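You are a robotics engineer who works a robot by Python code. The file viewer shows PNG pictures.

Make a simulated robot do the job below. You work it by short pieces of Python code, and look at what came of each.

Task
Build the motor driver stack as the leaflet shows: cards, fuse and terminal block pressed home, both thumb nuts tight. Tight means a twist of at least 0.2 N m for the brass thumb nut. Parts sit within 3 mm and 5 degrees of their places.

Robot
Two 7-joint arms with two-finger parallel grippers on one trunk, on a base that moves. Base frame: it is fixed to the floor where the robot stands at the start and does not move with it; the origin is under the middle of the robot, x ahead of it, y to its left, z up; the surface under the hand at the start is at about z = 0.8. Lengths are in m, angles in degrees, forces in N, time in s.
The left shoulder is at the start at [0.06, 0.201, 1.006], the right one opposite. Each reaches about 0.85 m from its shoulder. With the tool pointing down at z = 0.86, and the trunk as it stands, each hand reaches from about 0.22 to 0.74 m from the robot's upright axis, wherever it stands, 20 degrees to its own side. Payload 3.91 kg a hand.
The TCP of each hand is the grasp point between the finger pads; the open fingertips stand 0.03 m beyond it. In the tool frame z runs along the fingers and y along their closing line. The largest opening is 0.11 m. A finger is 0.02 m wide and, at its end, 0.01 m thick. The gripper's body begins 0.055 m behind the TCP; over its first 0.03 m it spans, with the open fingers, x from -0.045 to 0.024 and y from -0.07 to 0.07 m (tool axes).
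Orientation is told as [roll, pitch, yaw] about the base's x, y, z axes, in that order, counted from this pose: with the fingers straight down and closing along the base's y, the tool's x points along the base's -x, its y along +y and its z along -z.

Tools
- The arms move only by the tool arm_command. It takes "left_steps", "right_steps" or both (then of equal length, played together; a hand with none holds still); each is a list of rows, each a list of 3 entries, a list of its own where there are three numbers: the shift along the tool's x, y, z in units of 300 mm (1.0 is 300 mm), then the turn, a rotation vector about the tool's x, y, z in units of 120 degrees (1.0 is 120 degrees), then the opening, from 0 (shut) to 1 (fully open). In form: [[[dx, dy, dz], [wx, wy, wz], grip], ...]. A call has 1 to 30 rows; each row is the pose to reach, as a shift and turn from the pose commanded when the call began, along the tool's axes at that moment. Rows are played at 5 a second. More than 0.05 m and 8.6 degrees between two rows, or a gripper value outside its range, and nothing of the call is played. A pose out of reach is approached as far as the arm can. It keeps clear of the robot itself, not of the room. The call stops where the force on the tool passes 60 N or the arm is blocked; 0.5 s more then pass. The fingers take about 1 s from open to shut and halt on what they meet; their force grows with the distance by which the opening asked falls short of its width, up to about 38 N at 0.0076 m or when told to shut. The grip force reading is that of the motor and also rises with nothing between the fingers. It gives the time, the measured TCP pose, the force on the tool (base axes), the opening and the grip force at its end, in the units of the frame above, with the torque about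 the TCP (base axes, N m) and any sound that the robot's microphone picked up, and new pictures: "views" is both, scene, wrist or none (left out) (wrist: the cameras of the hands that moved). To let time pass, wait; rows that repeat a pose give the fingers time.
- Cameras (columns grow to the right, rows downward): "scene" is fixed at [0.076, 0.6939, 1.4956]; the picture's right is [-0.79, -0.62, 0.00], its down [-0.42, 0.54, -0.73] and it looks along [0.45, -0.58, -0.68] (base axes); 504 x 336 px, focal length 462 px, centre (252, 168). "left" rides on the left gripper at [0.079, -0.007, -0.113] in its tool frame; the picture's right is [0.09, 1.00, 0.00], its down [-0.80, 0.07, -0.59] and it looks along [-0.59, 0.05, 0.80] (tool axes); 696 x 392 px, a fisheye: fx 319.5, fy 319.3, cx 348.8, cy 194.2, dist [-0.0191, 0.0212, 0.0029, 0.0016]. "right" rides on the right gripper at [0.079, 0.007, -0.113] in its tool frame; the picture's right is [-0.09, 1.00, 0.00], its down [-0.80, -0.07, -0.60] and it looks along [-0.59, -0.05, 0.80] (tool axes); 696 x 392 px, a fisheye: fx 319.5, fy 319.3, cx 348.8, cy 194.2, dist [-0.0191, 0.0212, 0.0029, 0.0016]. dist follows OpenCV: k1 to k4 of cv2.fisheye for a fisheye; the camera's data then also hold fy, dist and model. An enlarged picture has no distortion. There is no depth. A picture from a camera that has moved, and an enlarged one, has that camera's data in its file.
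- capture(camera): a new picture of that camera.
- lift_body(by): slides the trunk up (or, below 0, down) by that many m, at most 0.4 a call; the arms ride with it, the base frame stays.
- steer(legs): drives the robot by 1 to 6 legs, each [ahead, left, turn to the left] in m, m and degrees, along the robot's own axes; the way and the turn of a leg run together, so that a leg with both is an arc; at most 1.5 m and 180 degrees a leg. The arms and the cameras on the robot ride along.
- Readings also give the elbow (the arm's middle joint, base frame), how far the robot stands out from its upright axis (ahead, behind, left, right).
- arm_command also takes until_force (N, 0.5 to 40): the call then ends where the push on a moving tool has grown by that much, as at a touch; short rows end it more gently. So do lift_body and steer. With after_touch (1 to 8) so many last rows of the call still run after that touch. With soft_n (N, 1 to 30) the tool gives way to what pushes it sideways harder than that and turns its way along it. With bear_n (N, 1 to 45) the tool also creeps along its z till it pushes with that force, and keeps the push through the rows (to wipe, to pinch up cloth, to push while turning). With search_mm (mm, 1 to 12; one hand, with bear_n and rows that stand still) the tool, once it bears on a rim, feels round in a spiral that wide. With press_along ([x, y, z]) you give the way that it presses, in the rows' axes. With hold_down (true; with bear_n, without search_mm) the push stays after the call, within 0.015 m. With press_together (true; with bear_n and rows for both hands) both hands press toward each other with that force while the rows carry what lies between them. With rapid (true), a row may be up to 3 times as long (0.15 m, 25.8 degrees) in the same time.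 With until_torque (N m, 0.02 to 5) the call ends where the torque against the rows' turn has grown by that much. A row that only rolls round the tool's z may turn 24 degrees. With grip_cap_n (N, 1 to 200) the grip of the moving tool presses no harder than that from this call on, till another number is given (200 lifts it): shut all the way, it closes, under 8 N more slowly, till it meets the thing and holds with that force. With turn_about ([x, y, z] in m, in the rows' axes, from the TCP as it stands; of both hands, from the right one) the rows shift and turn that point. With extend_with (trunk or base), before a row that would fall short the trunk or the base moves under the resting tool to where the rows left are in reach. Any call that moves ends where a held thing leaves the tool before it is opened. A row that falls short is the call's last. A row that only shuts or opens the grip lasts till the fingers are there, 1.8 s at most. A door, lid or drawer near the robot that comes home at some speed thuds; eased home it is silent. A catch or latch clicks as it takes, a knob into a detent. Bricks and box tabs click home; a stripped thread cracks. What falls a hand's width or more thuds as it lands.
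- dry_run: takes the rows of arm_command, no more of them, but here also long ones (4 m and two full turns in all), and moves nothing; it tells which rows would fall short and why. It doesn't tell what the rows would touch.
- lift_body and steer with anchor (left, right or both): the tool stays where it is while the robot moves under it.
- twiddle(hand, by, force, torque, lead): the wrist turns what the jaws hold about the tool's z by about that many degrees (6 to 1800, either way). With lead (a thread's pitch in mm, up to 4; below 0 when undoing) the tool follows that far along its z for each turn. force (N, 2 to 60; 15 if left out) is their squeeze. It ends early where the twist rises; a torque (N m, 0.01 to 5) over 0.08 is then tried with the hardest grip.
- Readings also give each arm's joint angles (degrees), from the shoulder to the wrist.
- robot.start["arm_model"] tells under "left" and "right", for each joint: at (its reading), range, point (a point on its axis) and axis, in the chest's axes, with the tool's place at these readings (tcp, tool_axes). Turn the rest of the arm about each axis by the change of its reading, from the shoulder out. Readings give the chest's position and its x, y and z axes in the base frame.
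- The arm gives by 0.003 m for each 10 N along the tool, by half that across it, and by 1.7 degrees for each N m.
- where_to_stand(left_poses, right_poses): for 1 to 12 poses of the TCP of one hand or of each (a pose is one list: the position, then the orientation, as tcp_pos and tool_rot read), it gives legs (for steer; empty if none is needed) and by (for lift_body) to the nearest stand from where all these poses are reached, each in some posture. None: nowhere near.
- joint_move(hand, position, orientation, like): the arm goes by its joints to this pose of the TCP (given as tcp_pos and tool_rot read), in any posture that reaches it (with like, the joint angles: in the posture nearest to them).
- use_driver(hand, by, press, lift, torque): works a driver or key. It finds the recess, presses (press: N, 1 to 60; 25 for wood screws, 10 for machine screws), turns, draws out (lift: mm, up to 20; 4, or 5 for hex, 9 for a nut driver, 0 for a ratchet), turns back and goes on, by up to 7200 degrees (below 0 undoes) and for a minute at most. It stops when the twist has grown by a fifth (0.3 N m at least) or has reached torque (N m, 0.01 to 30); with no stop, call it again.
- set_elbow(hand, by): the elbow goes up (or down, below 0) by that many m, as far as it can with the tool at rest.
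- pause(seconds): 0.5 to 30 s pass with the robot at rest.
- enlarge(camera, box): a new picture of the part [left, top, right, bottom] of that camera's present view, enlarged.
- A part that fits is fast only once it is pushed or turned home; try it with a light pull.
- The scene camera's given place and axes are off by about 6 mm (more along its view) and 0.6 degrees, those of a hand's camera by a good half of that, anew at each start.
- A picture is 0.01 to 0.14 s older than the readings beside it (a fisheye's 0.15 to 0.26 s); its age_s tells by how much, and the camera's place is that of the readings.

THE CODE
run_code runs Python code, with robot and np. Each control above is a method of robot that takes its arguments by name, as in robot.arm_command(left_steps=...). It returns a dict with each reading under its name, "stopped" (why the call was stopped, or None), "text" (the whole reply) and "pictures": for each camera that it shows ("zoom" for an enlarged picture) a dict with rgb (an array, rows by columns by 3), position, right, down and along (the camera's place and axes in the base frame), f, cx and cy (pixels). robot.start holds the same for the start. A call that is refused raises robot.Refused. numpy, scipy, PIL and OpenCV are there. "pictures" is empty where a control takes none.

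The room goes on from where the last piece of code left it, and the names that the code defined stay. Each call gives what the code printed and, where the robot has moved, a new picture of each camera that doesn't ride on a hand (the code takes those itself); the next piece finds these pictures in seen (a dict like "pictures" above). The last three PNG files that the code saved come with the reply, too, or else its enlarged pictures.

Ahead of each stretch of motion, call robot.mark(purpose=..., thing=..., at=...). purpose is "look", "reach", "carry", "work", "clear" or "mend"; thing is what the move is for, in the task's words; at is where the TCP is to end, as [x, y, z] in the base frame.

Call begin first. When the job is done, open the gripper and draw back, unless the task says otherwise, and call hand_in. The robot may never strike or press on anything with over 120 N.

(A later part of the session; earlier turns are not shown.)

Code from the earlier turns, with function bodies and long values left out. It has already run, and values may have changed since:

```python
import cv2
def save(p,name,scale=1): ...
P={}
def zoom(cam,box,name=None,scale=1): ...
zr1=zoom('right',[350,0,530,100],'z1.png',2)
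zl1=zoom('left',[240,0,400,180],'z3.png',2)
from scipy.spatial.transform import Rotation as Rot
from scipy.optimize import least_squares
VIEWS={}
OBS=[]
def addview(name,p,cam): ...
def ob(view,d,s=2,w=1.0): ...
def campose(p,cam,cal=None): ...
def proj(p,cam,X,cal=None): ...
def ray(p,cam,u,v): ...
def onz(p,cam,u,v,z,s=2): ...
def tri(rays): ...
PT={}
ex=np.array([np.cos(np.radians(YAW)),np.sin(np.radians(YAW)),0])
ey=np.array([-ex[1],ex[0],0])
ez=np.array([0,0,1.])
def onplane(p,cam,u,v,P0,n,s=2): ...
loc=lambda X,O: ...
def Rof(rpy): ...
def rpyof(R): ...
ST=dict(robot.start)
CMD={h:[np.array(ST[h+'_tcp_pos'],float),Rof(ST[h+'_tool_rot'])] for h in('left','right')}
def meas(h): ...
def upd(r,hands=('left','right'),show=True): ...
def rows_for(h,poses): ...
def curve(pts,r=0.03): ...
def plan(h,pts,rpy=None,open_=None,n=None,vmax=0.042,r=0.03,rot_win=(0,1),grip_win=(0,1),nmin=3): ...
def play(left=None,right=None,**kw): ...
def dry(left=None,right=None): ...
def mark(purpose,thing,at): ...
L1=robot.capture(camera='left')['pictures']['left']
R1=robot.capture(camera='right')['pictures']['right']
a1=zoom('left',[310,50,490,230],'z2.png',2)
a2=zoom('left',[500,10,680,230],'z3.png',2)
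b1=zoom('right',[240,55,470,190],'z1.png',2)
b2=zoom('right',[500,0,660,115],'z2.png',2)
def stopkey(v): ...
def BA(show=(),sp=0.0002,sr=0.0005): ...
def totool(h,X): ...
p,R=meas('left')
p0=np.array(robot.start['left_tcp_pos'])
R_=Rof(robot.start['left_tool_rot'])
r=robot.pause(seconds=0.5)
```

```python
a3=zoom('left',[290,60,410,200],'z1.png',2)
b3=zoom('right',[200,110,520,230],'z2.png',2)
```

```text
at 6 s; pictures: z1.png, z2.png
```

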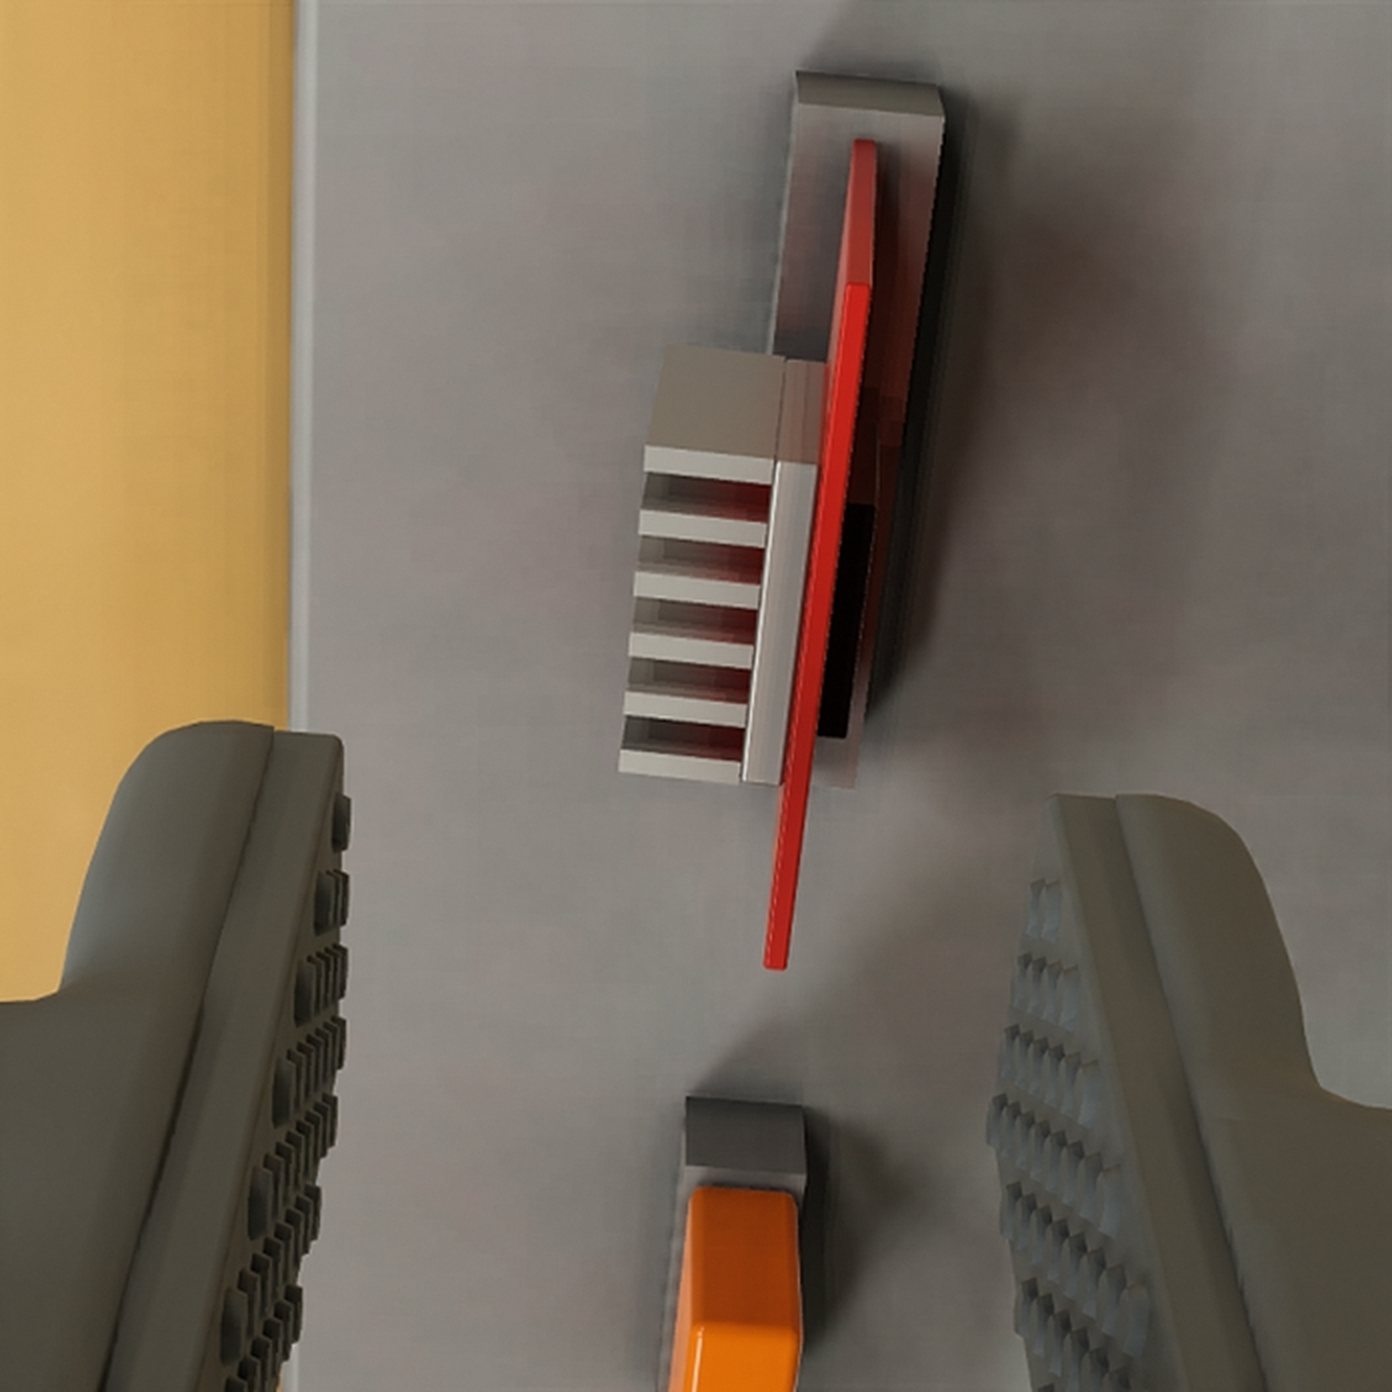

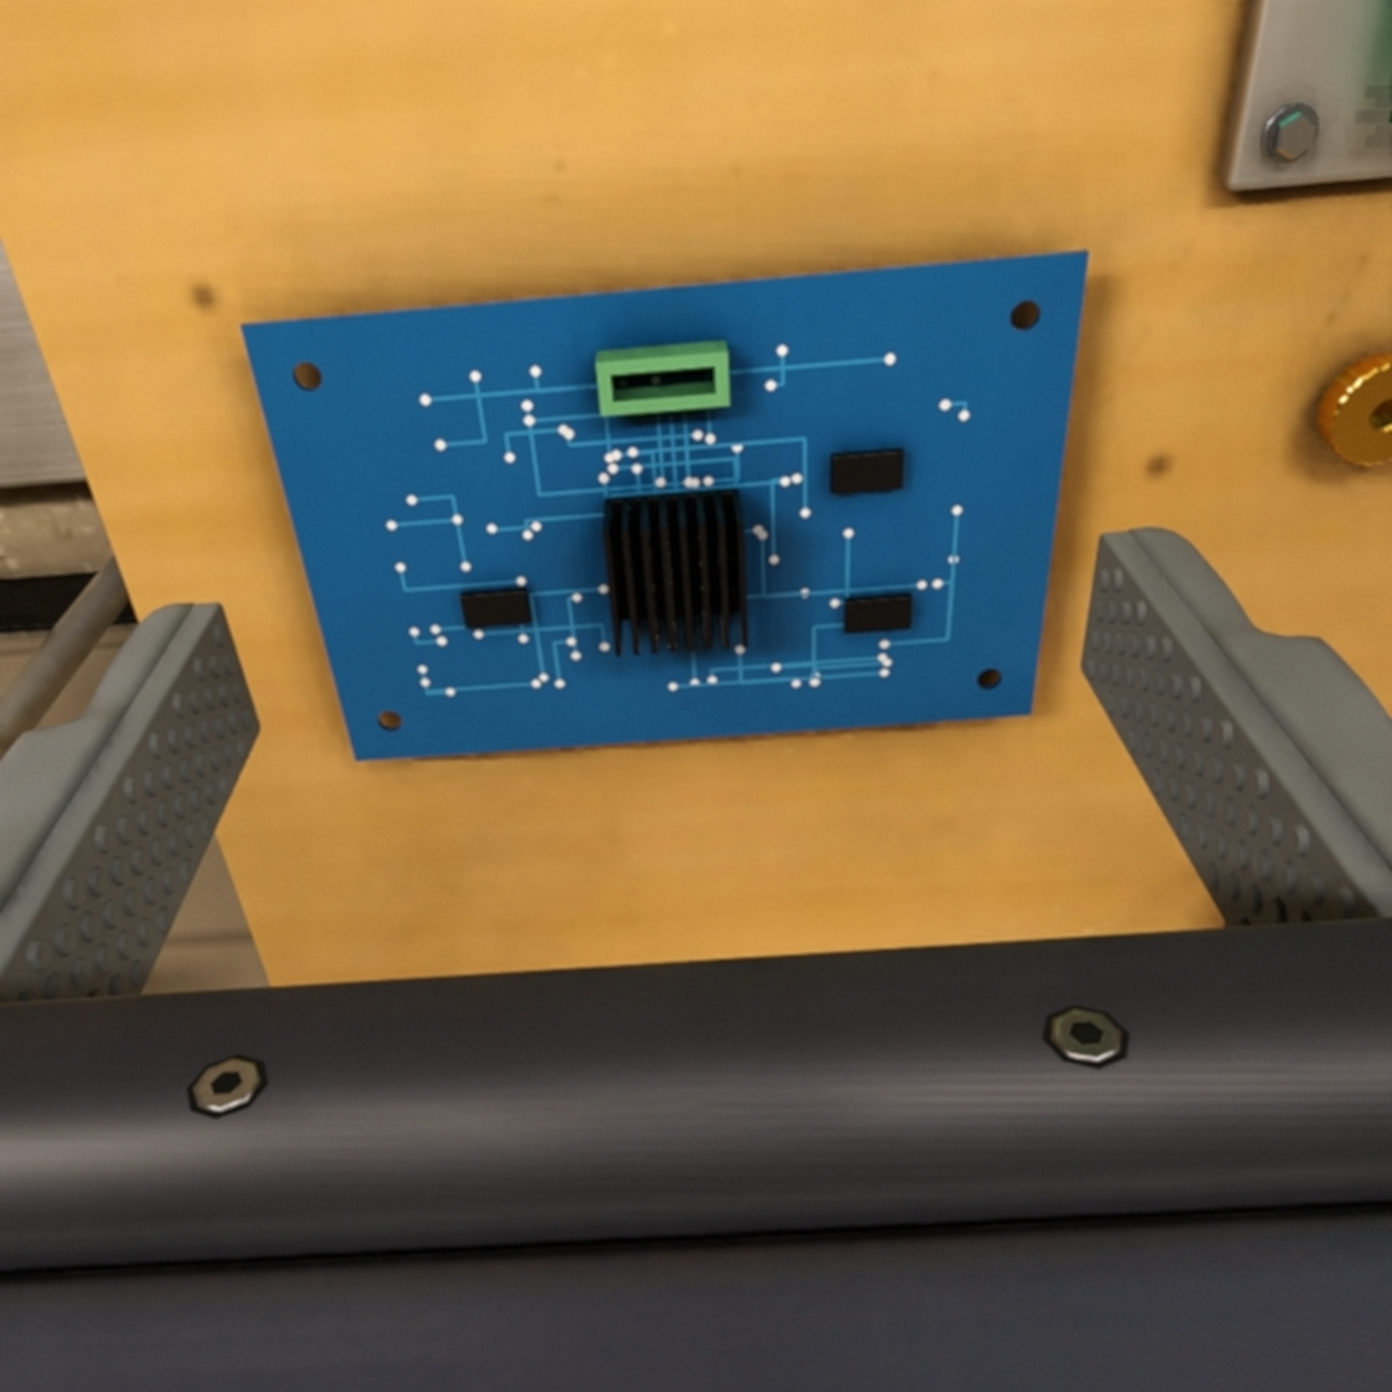

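```python
def camR(p):
    R=np.array([p['right'],p['down'],p['along']]).T; U,_,Vt=np.linalg.svd(R); return U@Vt
# nominal mounts
NOM={}
for h,ps in (('left',[(P['left'],robot.start['left_tool_rot']),(a1,[0,0,-94.05]),(a3,[0,0,-94.05])]),('right',[(P['right'],robot.start['right_tool_rot']),(b1,[0,0.05,-4.0])])):
    Rs=Rot.from_matrix([Rof(r).T@camR(p) for p,r in ps]); NOM[h]=(np.array([.079,-.007 if h=='left' else .007,-.113]),Rs.mean().as_matrix()); print(h,np.round(NOM[h][1].T,4))
MC={'left':np.zeros(6),'right':np.zeros(6),'scene':np.zeros(6)}
def mount(h,m=None):
    m=MC[h] if m is None else m
    return NOM[h][0]+NOM[h][1]@m[:3], NOM[h][1]@Rot.from_rotvec(m[3:]).as_matrix()
def pproj(p,c,R,X):
    q=(np.atleast_2d(X)-c)@R; x=q[:,:2]/q[:,2:3]
    if p.get('model')=='fisheye':
        r=np.linalg.norm(x,axis=1,keepdims=True); th=np.arctan(r); k=p['dist']
        x=x*th*(1+k[0]*th**2+k[1]*th**4+k[2]*th**6+k[3]*th**8)/np.maximum(r,1e-12)
    return x*np.array([p['f'],p.get('fy',p['f'])])+np.array([p['cx'],p['cy']])
STOPS={}
def newstop(name,h,pics,reads,cmd=None):
    ps=[];Rs=[]
    for p in pics:
        Rt=camR(p)@NOM[h][1].T; ps.append(p['position']-Rt@NOM[h][0]); Rs.append(Rt)
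    ps+= [np.array(x) for x in reads]
    if cmd is not None: ps+=[cmd[0]]*2
    STOPS[name]=dict(h=h,p=np.mean(ps,0),R=Rot.from_matrix(Rs).mean().as_matrix(),sp=0.001/np.sqrt(len(ps)),d=np.zeros(6))
    print(name,np.round(np.array(ps)*1000,1).tolist(),np.round(rpyof(STOPS[name]['R']),2))
def stoppose(n,d=None):
    s=STOPS[n]; d=s['d'] if d is None else d
    return s['p']+d[:3],Rot.from_rotvec(d[3:]).as_matrix()@s['R']
def vpose(v,m=None,d=None):
    V=VIEWS[v]
    if V['cam']=='scene':
        m=MC['scene'] if m is None else m; R=camR(V['p']); return V['p']['position']+R@m[:3],R@Rot.from_rotvec(m[3:]).as_matrix()
    p,R=stoppose(V['stop'],d); c,Rm=mount(V['cam'],m); return p+R@c,R@Rm
newstop('L0','left',[zl1],[robot.start['left_tcp_pos']]); newstop('R0','right',[zr1],[robot.start['right_tcp_pos']])
newstop('L1','left',[a1,a3],[[.3428,.3503,.9168],[.3436,.3506,.9164]],CMD['left']); newstop('R1','right',[b1],[[.438,-.1799,.9997]],CMD['right'])
addview('a3',a3,'left'); addview('b3',b3,'right')
for v in VIEWS:
    if VIEWS[v]['cam']!='scene': VIEWS[v]['stop']={'zl':'L0','zr':'R0'}.get(v[:2]) or {'a':'L1','b':'R1'}[v[0]]
ob('a3',dict(crL=(857,286),crR=(775,968)))
FOBS=[('zl1',.1099,1,-1,158,1028),('zl1',.1099,-1,-1,191,1258),('a3',.0339,1,-1,341,737),('a3',.0339,1,1,1054,795),
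 ('b3',.1099,1,-1,219,603),('b3',.1099,-1,-1,260,728),('b3',.1099,1,1,1101,535),('b3',.1099,-1,1,1081,668),('b1',.1099,1,-1,76,851),('b1',.1099,-1,-1,129,1024),('b1',.1099,1,1,1300,755),('b1',.1099,-1,1,1273,937)]
FP=np.array([0.0095,0.0015])
def vray(v,u,w,s=2):
    p=VIEWS[v]['p']; c,R=vpose(v); x=np.array([(u/s-p['cx'])/p['f'],(w/s-p['cy'])/p.get('fy',p['f'])])
    if p.get('model')=='fisheye': x=cv2.fisheye.undistortPoints(x.reshape(1,1,2),np.eye(3),p['dist']).ravel()
    d=R@np.array([x[0],x[1],1]); return c,d/np.linalg.norm(d)
def vproj(v,X,s=2): return pproj(VIEWS[v]['p'],*vpose(v),X)*s
def vplane(v,u,w,P0,n=ez):
    c,d=vray(v,u,w); P0=np.array([0,0,P0]) if np.isscalar(P0) else P0
    return c+d*((P0-c)@n)/(d@n)
def BA(show=()):
    sk=lambda v: VIEWS[v].get('stop','S')
    cnt={}
    for o in OBS: cnt.setdefault(o[1],set()).add(sk(o[0]))
    names=sorted(n for n in cnt if len(cnt[n])>1)
    X0=np.array([PT[n] if n in PT else tri([vray(o[0],o[2],o[3],1) for o in OBS if o[1]==n]) for n in names])
    idx={n:i for i,n in enumerate(names)}; cams=['scene','left','right']
    byv={v:[o for o in OBS if o[0]==v and o[1] in idx] for v in VIEWS}
    byv={v:(np.array([idx[o[1]] for o in os_]),np.array([o[2:4] for o in os_]),np.array([[o[4]] for o in os_])) for v,os_ in byv.items() if os_}
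    stops=sorted({sk(v) for v in byv}-{'S'}); o0=21+6*len(stops)
    gi=[i for n,i in idx.items() if n[0]=='g']
    def res(x):
        X=x[o0:].reshape(-1,3); out=[]; m={c:x[6*k:6*k+6] for k,c in enumerate(cams)}; d={s:x[21+6*j:27+6*j] for j,s in enumerate(stops)}
        for v,(ii,uv0,w) in byv.items():
            out.append(((pproj(VIEWS[v]['p'],*vpose(v,m[VIEWS[v]['cam']],d.get(sk(v))),X[ii])-uv0)*w/0.35).ravel())
        for v,w,sx,sy,u,vv in FOBS:
            h=VIEWS[v]['cam']; out.append((pproj(VIEWS[v]['p'],*mount(h,m[h]),[sx*x[19],sy*(w/2+x[20]),.03])[0]-np.array([u,vv])/2)/1.0)
        out.append(x[:6]/np.array([.004]*2+[.006]+[.007]*3))
        for k in (1,2): out.append(x[6*k:6*k+6]/np.array([.002]*2+[.003]+[.004]*3))
        for s in stops: out.append(d[s]/np.array([STOPS[s]['sp']]*3+[.001]*3))
        out.append((X[gi,2]-x[18])/0.00003); out.append([(x[19]-.01)/.001,(x[20]-.0012)/.0006])
        return np.concatenate(out)
    x0=np.concatenate([MC[c] for c in cams]+[[X0[gi,2].mean()],FP]+[STOPS[s]['d'] for s in stops]+[X0.ravel()])
    s=least_squares(res,x0,x_scale=1e-3,loss='soft_l1',f_scale=2,max_nfev=25)
    for k,c in enumerate(cams): MC[c]=s.x[6*k:6*k+6]
    FP[:]=s.x[19:21]
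    for j,k in enumerate(stops): STOPS[k]['d']=s.x[21+6*j:27+6*j]
    for n,i in idx.items(): PT[n]=s.x[o0:].reshape(-1,3)[i]
    sd=np.sqrt(np.diag(np.linalg.inv(s.jac.T@s.jac)))
    print('rms',np.sqrt(np.mean(s.fun**2)),'FP',FP*1000)
    for k,c in enumerate(cams): print(c,np.round(MC[c][:3]*1000,2),np.round(np.degrees(MC[c][3:]),3),'sd',np.round(sd[6*k:6*k+3]*1000,2),np.round(np.degrees(sd[6*k+3:6*k+6]),2))
    for k in stops: print(' stop',k,np.round(stoppose(k)[0]*1000,2),np.round(rpyof(stoppose(k)[1]),2),np.round(STOPS[k]['d'][:3]*1000,2))
    for n in (names if show=='all' else show):
        if show=='all' and n[0] in 'gu' and n not in('g1','u1'): continue
        print(n,np.round(PT[n]*1000,1),[float(np.round(np.linalg.norm(vproj(o[0],PT[n],1)[0]-o[2:4]),1)) for o in OBS if o[1]==n])
BA('all')
for v,w,sx,sy,u,vv in FOBS: print(v,np.round(pproj(VIEWS[v]['p'],*mount(VIEWS[v]['cam']),[sx*FP[0],sy*(w/2+FP[1]),.03])[0]*2-[u,vv],1),end=' ')
```

```text
left [[ 0.0893  0.996   0.0003]
 [-0.8011  0.072  -0.5942]
 [-0.5919  0.0528  0.8043]]
right [[-0.0875  0.9962  0.0011]
 [-0.8017 -0.0697 -0.5937]
 [-0.5913 -0.0528  0.8047]]
L0 [[415.4, 369.5, 1165.9], [415.4, 368.1, 1165.8]] [ 0.09  0.04 -0.04]
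R0 [[372.7, -57.2, 1171.1], [372.7, -57.1, 1171.4]] [-0.03 -0.01 -0.02]
L1 [[343.3, 348.1, 917.6], [341.7, 349.0, 917.0], [342.8, 350.3, 916.8], [343.6, 350.6, 916.4], [343.8, 350.1, 916.2], [343.8, 350.1, 916.2]] [  0.01  -0.02 -94.03]
R1 [[438.4, -181.6, 1001.8], [438.0, -179.9, 999.7], [440.0, -180.0, 1000.0], [440.0, -180.0, 1000.0]] [ 0.03  0.06 -3.98]
rms 0.9828842278908737 FP [9.62280959 1.58682579]
scene [-3.05 -1.15  0.06] [ 0.025  0.235 -0.257] sd [0.91 0.84 1.4 ] [0.05 0.06 0.05]
left [1.05 0.33 6.32] [ 0.024 -0.343  0.075] sd [0.23 0.23 0.94] [0.06 0.07 0.06]
right [-2.73  1.43 -1.37] [ 0.06   0.024 -0.026] sd [0.24 0.23 0.72] [0.07 0.07 0.05]
 stop L0 [ 415.49  368.27 1165.82] [0.05 0.06 0.01] [ 0.08 -0.54 -0.05]
 stop L1 [342.15 349.16 917.85] [ -0.01  -0.04 -94.13] [-1.02 -0.55  1.15]
 stop R0 [ 372.42  -56.25 1171.92] [ 0.06 -0.01 -0.03] [-0.29  0.89  0.65]
 stop R1 [ 438.62 -179.2  1000.89] [-0.02  0.07 -3.97] [-0.48  1.18  0.51]
cbL [480.8 362.5 850.9] [0.4, 0.4, 0.6, 0.9]
cbR [477.7 317.1 850.7] [0.7, 0.0, 1.1, 0.1]
crL [351.7 372.  851.1] [0.5, 0.4, 0.6, 0.9, 0.9, 1.7, 2.8]
crR [348.3 326.4 850.9] [0.2, 0.7, 0.5, 0.6, 0.3, 1.5, 2.7]
cyL [416.2 367.3 851.2] [0.7, 0.2, 0.1, 0.1, 0.9, 0.5]
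cyR [412.9 321.7 850.9] [0.3, 0.2, 0.4, 0.5, 0.5, 0.3]
fFL [351.6 288.9 839.9] [0.7, 0.5]
fFR [349.8 260.  840.2] [0.8, 0.6]
fNL [343.6 289.  840.2] [0.9, 0.7]
fNR [341.6 260.3 840.8] [2.4, 1.1]
g1 [407.8   7.6 823.1] [0.1, 0.2, 0.2, 0.2]
hFL [ 547.8 -100.2  818.9] [0.3, 0.1, 0.3, 0.1, 0.2]
hFR [ 535.3 -269.1  818.8] [0.2, 0.2, 0.2]
hNL [450.4 -93.1 818.9] [0.3, 0.4, 0.1, 0.2, 0.3, 0.1]
hNR [ 438. -262.  819.] [0.2, 0.1, 0.1, 0.2]
hsL [339.2 361.  847.6] [0.1, 0.3]
hsR [337.7 339.1 845.5] [0.3, 1.0]
k1 [492.4 396.7 803.7] [0.6, 0.5, 0.4, 0.3]
k2 [511.3 425.8 803.6] [0.1, 0.5, 0.2, 0.3]
k3 [499.2 -53.4 803.1] [0.1, 0.6, 0.2, 0.1, 0.4, 0.1, 0.1]
k4 [ 419.7 -285.9  803.3] [0.4, 0.8, 0.5, 0.0]
nut1 [489.   -4.  815.8] [0.7, 0.4, 0.8, 0.4, 0.1, 0.4]
nut2 [ 772.7 -230.6  819.7] [0.1, 0.1]
pFL [422.2 164.  875.4] [1.0, 0.8, 0.6, 0.4]
pFR [409.8  -5.1 878.5] [0.5, 0.5, 1.1, 0.5]
pNL [324.7 170.9 878.2] [0.4, 0.7, 1.1]
pNR [312.4   2.2 875.4] [0.2, 0.3, 0.2]
s1 [536.3 275.4 855.6] [0.3, 0.1, 1.2, 0.4]
s2 [541.8 350.  855.5] [0.4, 0.1, 0.2, 0.4]
s3 [591.  271.4 855.7] [0.5, 0.4, 0.5, 0.5]
s4 [596.2 346.  856. ] [0.4, 0.3, 0.2, 0.2]
sbL [378.9  47.4 831.9] [0.2, 0.6, 0.4, 0.3]
sbR [375.9   7.3 832. ] [0.1, 0.3, 0.1, 0.3]
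sfL [332.7 126.6 834.1] [0.3, 0.4, 0.1, 0.4]
sfR [331.1 104.7 834. ] [0.1, 0.4, 0.5, 0.1]
srL [386.7 156.8 832.3] [0.3, 0.2, 0.6, 0.6]
srR [383.8 116.6 832.2] [0.1, 0.3, 0.3, 0.5]
syL [382.8 101.9 832. ] [0.2, 0.5, 0.4, 0.2]
syR [379.9  61.9 832.1] [0.3, 0.2, 0.1, 0.2]
t1 [415.4 259.2 835. ] [0.3, 0.1, 0.7, 0.3, 0.5]
t5 [416.9 279.5 835.2] [0.5, 0.4, 0.6, 0.4, 0.5, 0.3]
u1 [ 447.8 -235.4  819.3] [0.1, 0.1, 0.1, 0.1]
zl1 [2.6 0.4] zl1 [ 3.5 -1.2] a3 [-9.7 -0.3] a3 [ 1.8 -0.2] b3 [2.2 1. ] b3 [ 0.6 -0.5] b3 [-1.2 -0.8] b3 [-0.5 -1.2] b1 [-1.2  0.6] b1 [ 0.7 -0.3] b1 [-1.1 -0.8] b1 [-0.9  2.1]
at 6 s; pictures: none, as the robot has not moved
```

```python
def tray(h,p,u,v,s=2):
    c,Rm=mount(h); x=np.array([(u/s-p['cx'])/p['f'],(v/s-p['cy'])/p.get('fy',p['f'])])
    if p.get('model')=='fisheye': x=cv2.fisheye.undistortPoints(x.reshape(1,1,2),np.eye(3),p['dist']).ravel()
    d=Rm@np.array([x[0],x[1],1]); return c,d/np.linalg.norm(d)
def tz(h,p,u,v,z):
    c,d=tray(h,p,u,v); return c+d*(z-c[2])/d[2]
OBS[:]=[o for o in OBS if o[0]!='a3']
zc_=0.0668
for n,uv,z in [('cL',(857,286),zc_),('cR',(775,968),zc_),('hs',(645,446),zc_+.005),('hs',(619,771),zc_+.005),('chip',(874,506),zc_+.006),('chip',(846,737),zc_+.006),('f-',(341,737),.03),('f+',(1054,795),.03),('sh',(865,140),zc_+.032)]:
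    print(n,np.round(tz('left',a3,*uv,z)*1000,2))
```

```text
cL [23.35  8.22 66.8 ]
cR [-22.14   8.13  66.8 ]
hs [11.04 -3.32 71.8 ]
hs [-11.    -3.35  71.8 ]
chip [ 8.09 11.4  72.8 ]
chip [-7.72 11.49 72.8 ]
f- [  9.65 -18.05  30.  ]
f+ [ 9.6  18.45 30.  ]
sh [23.51 10.13 98.8 ]
at 6 s; pictures: none, as the robot has not moved
```

```python
n1,n2=tz('left',a3,797,106,zc_+.033),tz('left',a3,944,119,zc_+.033); print(np.round(n1*1000,2),np.round(n2*1000,2))
ny=(n1[1]+n2[1])/2
p,R=CMD['left']
tg=p+R@np.array([0.0006,ny-0.0002-0.0044,zc_+0.022-0.03]); print(tg)
mid=tg+ez*0.035
mark('reach','red card',tg)
ps=plan('left',[mid,tg],n=6)
ps+=[(tg,R,0.0)]
r=play(ps)
a4=zoom('left',[290,100,410,240],'z1.png',2)
```

```text
[25.03  5.4  99.8 ] [25.06 15.33 99.8 ]
[0.34961292 0.35030784 0.8573789 ]
t 8.0 stopped: None
left [348.3 350.1 860.3] [-0.1, 0.0, -94.1] F [0.4, 0.3, 0.7] T [-0.02, 0.01, -0.01] open 0.0135 ff 38.0 | meas-cmd [-1.3 -0.2  2.9]
  > left joints allow a turn about the tool's z of: [80.0, -350.0]
at 8 s; pictures: scene, z1.png
```

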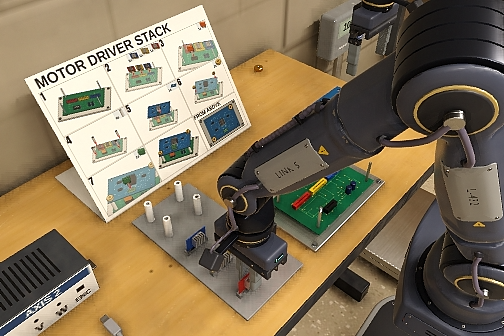

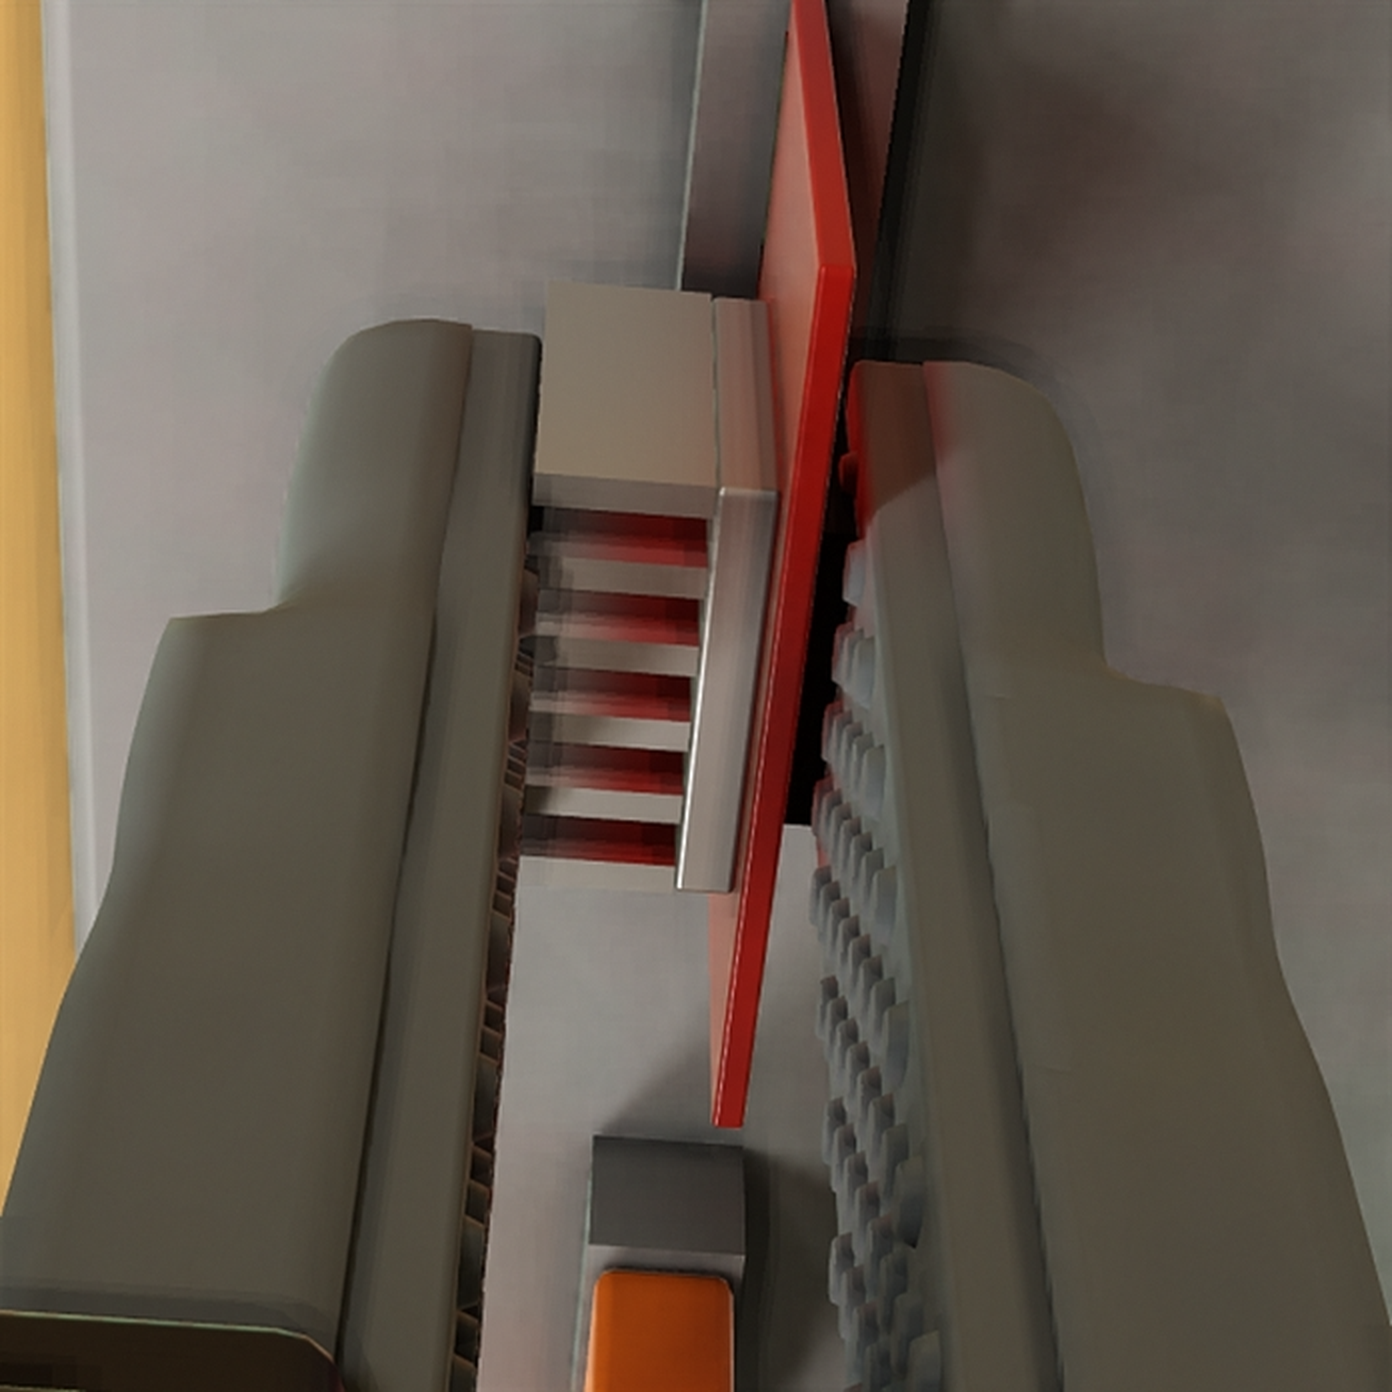

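```python
a4b=zoom('left',[300,60,420,220]); 
OFF={'left':np.array([1.65,0.95,-1.65])/1000}
sr=(PT['srL']+PT['srR'])/2
hov=sr-0.0044*ex+OFF['left']; hov[2]=0.887
p,R=CMD['left']
mark('carry','red card',hov)
ps=plan('left',[p+ez*0.014],n=3)
CMDs=CMD['left']; CMD['left']=[ps[-1][0],R]
ps+=plan('left',[[p[0],p[1],0.938],[hov[0],hov[1],0.938],hov],r=0.04); CMD['left']=CMDs
print(len(ps))
r=play(ps)
c1=zoom('left',[300,60,420,220],'z1.png',2)
c2=zoom('left',[180,20,520,260],'z2.png',2)
c3=zoom('right',[560,0,676,60],'z3.png',2)
```

```text
13
t 11.1 stopped: None
left [380.9 137.1 888.7] [-0.1, 0.0, -94.0] F [-0.7, 0.2, -0.2] T [-0.01, -0.02, -0.03] open 0.0135 ff 38.3 | meas-cmd [-1.6 -0.8  1.7]
  > left joints allow a turn about the tool's z of: [150.0, -310.0]
at 11 s; pictures: scene, z1.png, z2.png, z3.png
```

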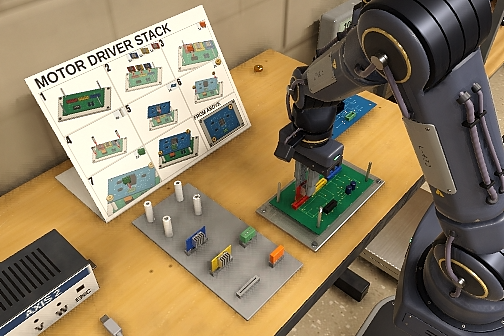

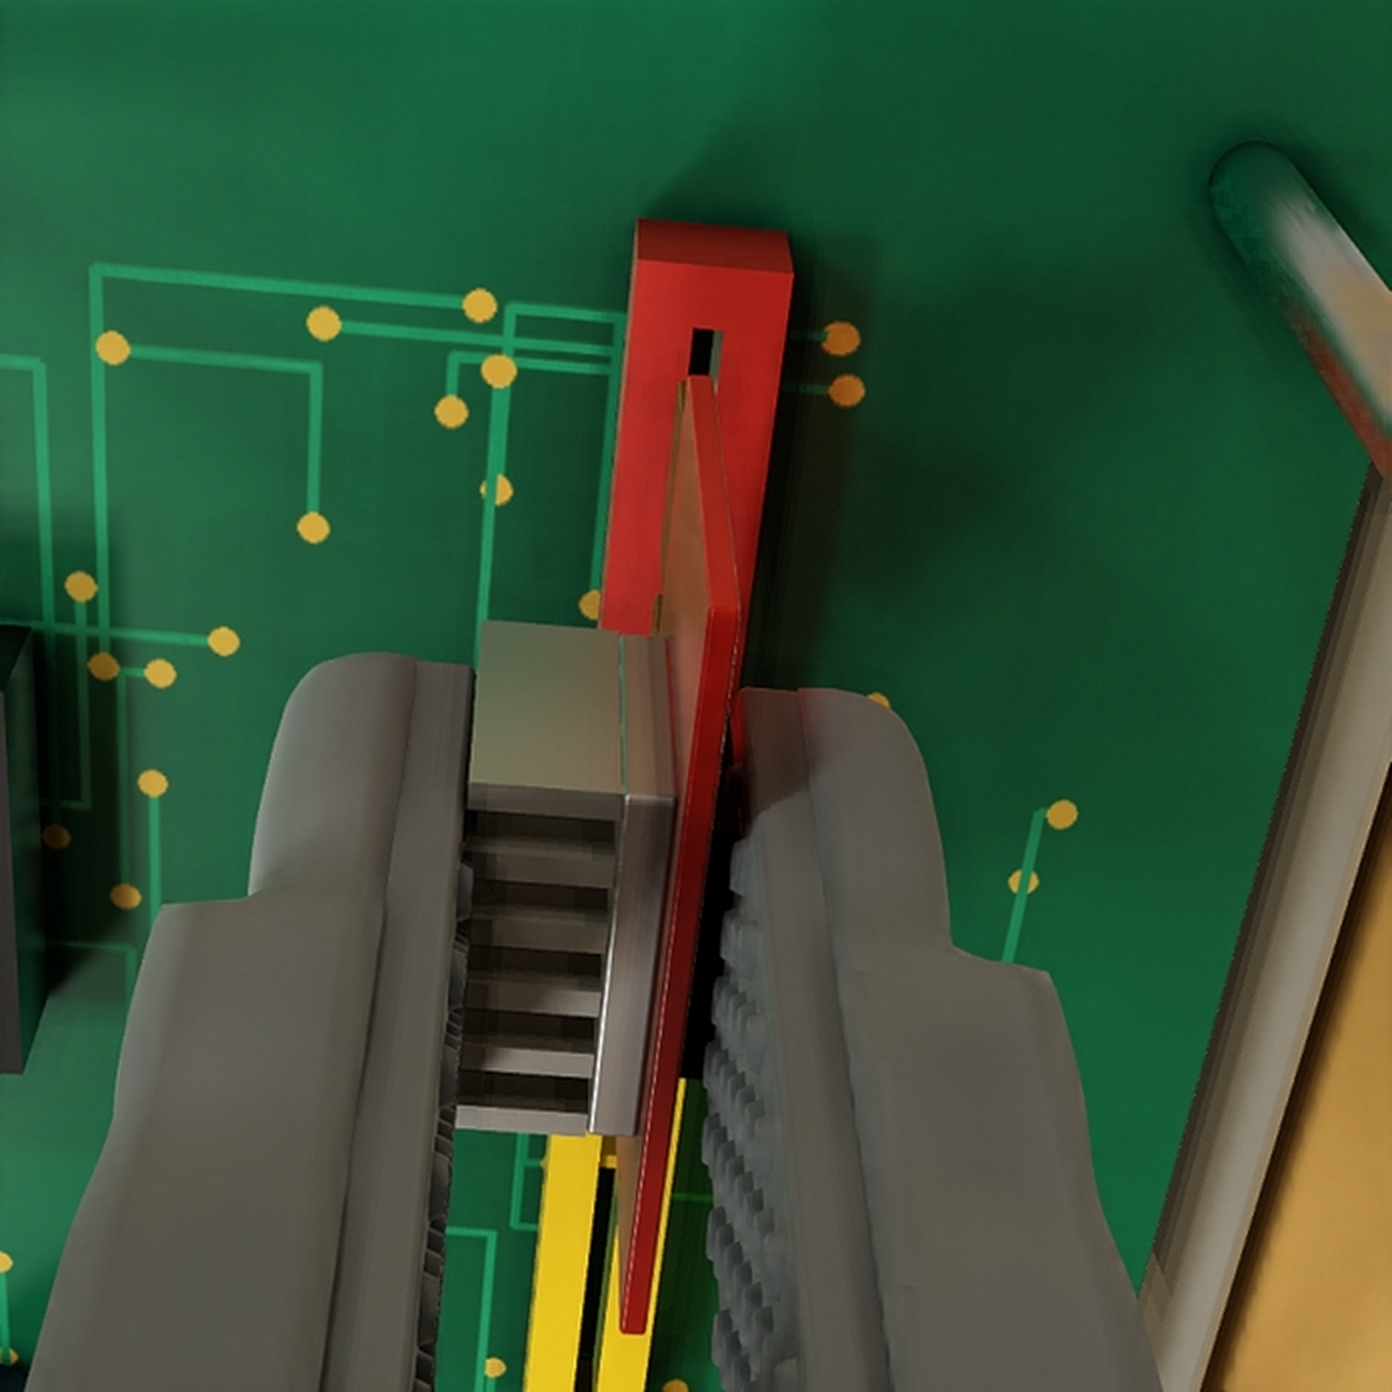

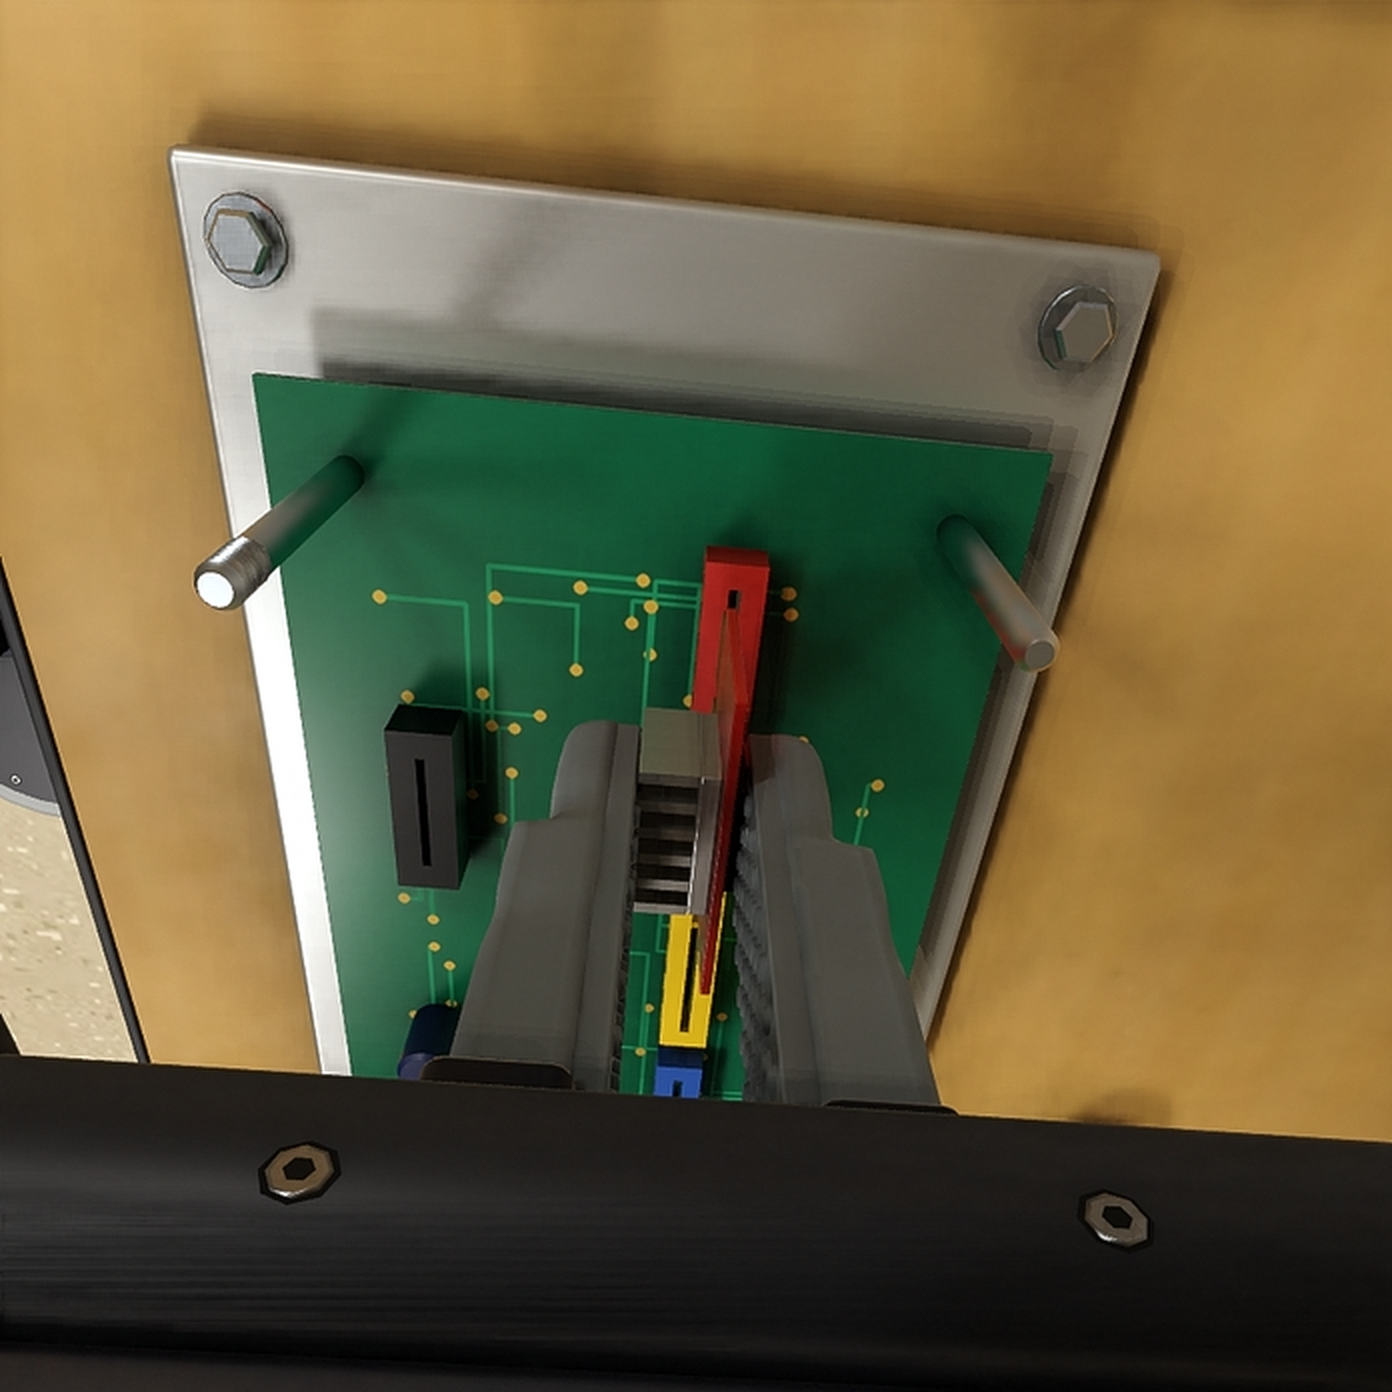

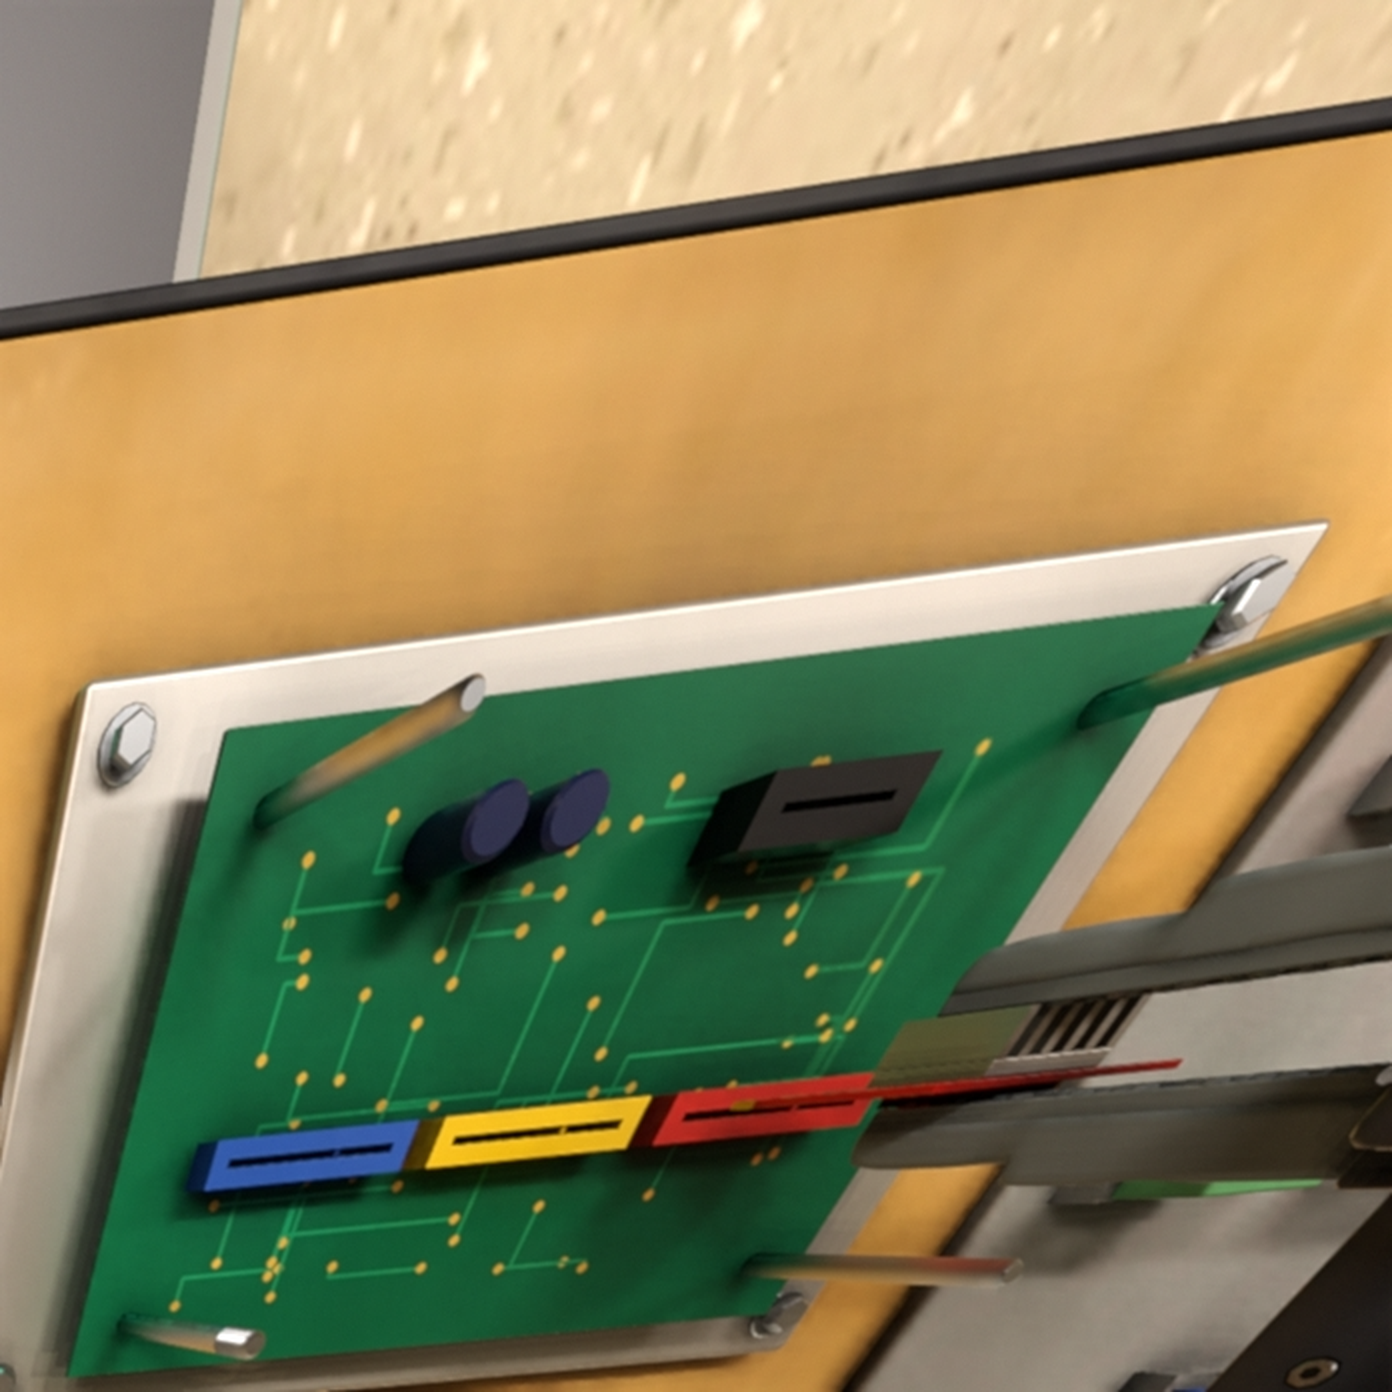

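```python
from scipy import ndimage as ndi
def detect(v,z,col='y',rad=0.00112):
    p=VIEWS[v]['p']; im=p['rgb'].astype(float); Rr,Gg,Bb=im[...,0],im[...,1],im[...,2]
    if col=='y':
        score=(Rr-0.55*Gg-0.25*Bb); m=(score>35)&(Gg>0.55*Rr)&(Bb<0.6*Rr); bg=(Gg>1.25*Rr)&(Gg>Bb)
    else:
        m=(Rr>140)&(Bb>0.85*Rr); bg=(Bb>1.3*Rr)&(Bb>Gg*0.95)
    lab,n=ndi.label(m); out=[]
    for i,sl in enumerate(ndi.find_objects(lab)):
        h_,w_=sl[0].stop-sl[0].start,sl[1].stop-sl[1].start
        if max(h_,w_)>45 or min(h_,w_)<2 or sl[0].start<5 or sl[1].start<5 or sl[0].stop>im.shape[0]-5 or sl[1].stop>im.shape[1]-5: continue
        s2=(slice(sl[0].start-5,sl[0].stop+5),slice(sl[1].start-5,sl[1].stop+5)); b=lab[s2]==i+1
        d2=ndi.binary_dilation(b,iterations=2); ring=ndi.binary_dilation(b,iterations=4)&~d2
        if bg[s2][ring].mean()<0.93: continue
        rr=Rr[s2]; lo=np.median(rr[ring]); hi=np.percentile(rr[b],80); w=np.clip((rr-lo)/(hi-lo),0,1)*d2; w[w<0.25]=0
        yy,xx=np.mgrid[s2]; u,vv=(w*xx).sum()/w.sum()+.5,(w*yy).sum()/w.sum()+.5
        X=vplane(v,2*u,2*vv,z); J=np.array([vproj(v,X+e*1e-4,1)[0]-vproj(v,X,1)[0] for e in(ex,ey)])/1e-4
        r_=np.sqrt(w.sum()/abs(np.linalg.det(J))/np.pi)
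        out.append((u,vv,X,r_))
    if not out: return []
    med=np.median([o[3] for o in out]) if len(out)>5 else rad
    return [o for o in out if abs(o[3]/med-1)<0.1]
ZG=np.mean([PT[n][2] for n in PT if n[0]=='g'])
OBS[:]=[o for o in OBS if o[1][0]!='g']
for n in [n for n in PT if n[0]=='g']: del PT[n]
for v in ['zr1','zl2','zs','b2']:
    D=detect(v,ZG); print(v,len(D),np.median([d[3] for d in D]))
    for u,vv,X,_ in D:
        gs=[n for n in PT if n[0]=='g']; dd=[np.linalg.norm(PT[n]-X) for n in gs]
        if dd and min(dd)<0.001: n=gs[int(np.argmin(dd))]
        else: n='g%d'%(len(gs)+1); PT[n]=X
        OBS.append((v,n,u,vv,1.5))
def assoc(v,pre='g',tol=0.0008,init=0.004):
    z=np.mean([PT[n][2] for n in PT if n[0]==pre]); D=detect(v,z,'y' if pre=='g' else 'w')
    gs=[n for n in PT if n[0]==pre]; M=np.array([PT[n] for n in gs]); X=np.array([d[2] for d in D])
    if len(D)==0: return []
    dif=(M[None]-X[:,None]).reshape(-1,3); dif=dif[np.linalg.norm(dif,axis=1)<init]
    best=max(dif,key=lambda d:(np.linalg.norm(dif-d,axis=1)<tol).sum()); best=dif[np.linalg.norm(dif-best,axis=1)<tol].mean(0)
    out=[]
    for d in D:
        e=np.linalg.norm(M-d[2]-best,axis=1)
        if e.min()<tol*1.4: out.append((v,gs[int(e.argmin())],d[0],d[1],1.5))
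    return out
newstop('L2','left',[c1],[ST['left_tcp_pos']],[CMD['left'][0]-OFF['left']])
for n in('c1','c2'): addview(n,globals()[n],'left'); VIEWS[n]['stop']='L2'; o=assoc(n); print(n,len(o)); OBS+=o
ob('c1',dict(srL=(709,329))); ob('c2',dict(pNL=(213,589),pFL=(1038,655),sfL=(420,758),sfR=(427,865),syR=(683,1031),sbL=(677,1081)))
BA(['srL','srR','syL','syR','sbL','sbR','sfL','sfR','pNL','pFL','pNR','pFR','crL','crR'])
```

```text
zr1 50 0.0012660617859130655
zl2 50 0.0011300589085772288
zs 42 0.0011415976505915666
b2 45 0.0012640061410120792
L2 [[379.6, 136.3, 889.1], [380.9, 137.1, 888.7], [380.9, 137.0, 888.6], [380.9, 137.0, 888.6]] [ -0.06   0.   -93.98]
c1 14
c2 21
rms 0.6904415810264959 FP [9.54928529 1.06917314]
scene [-3.26  1.55  1.21] [ 0.089  0.208 -0.293] sd [0.69 0.56 0.9 ] [0.03 0.04 0.04]
left [ 0.88 -0.11  8.53] [ 0.009 -0.327 -0.011] sd [0.16 0.17 0.48] [0.05 0.05 0.05]
right [-2.68  1.22  0.33] [ 0.07   0.019 -0.076] sd [0.21 0.18 0.39] [0.05 0.06 0.05]
 stop L0 [ 415.11  368.5  1165.39] [ 0.04  0.08 -0.02] [-0.3  -0.31 -0.48]
 stop L1 [343.11 349.9  916.69] [  0.01  -0.01 -94.11] [-0.06  0.2  -0.02]
 stop L2 [381.05 136.67 889.22] [ -0.04  -0.04 -93.93] [ 0.48 -0.17  0.44]
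 stop R0 [ 372.52  -57.1  1171.48] [ 0.04 -0.01 -0.01] [-0.19  0.04  0.22]
 stop R1 [ 438.97 -180.4  1000.13] [-0.05  0.06 -3.97] [-0.13 -0.03 -0.25]
srL [387.8 156.3 828.9] [0.5, 0.5, 1.1, 0.4, 0.6]
srR [384.8 115.9 828.9] [0.2, 0.3, 0.3, 0.4]
syL [383.8 101.2 828.7] [0.3, 0.4, 0.4, 0.2]
syR [380.9  61.1 828.7] [0.4, 0.1, 0.4, 0.2, 0.6]
sbL [379.9  46.5 828.6] [0.2, 0.6, 0.5, 0.4, 0.4]
sbR [377.    6.3 828.7] [0.1, 0.2, 0.1, 0.3]
sfL [333.6 126.  830.7] [0.5, 0.4, 0.3, 0.4, 0.9]
sfR [332.  104.  830.7] [0.1, 0.3, 0.3, 0.1, 0.2]
pNL [325.4 170.4 875. ] [0.3, 0.9, 1.3, 0.4]
pFL [423.3 163.4 872.3] [1.4, 0.5, 0.5, 0.7, 0.5]
pNR [313.3   1.2 872.2] [0.3, 0.4, 0.2]
pFR [410.9  -6.1 875.4] [0.4, 0.5, 1.2, 0.5]
crL [352.3 371.9 847.7] [0.3, 0.4, 0.8, 0.6, 1.1, 0.1]
crR [349.  326.3 847.5] [0.2, 0.7, 0.3, 0.7, 0.1, 0.2]
at 11 s; pictures: none, as the robot has not moved
```

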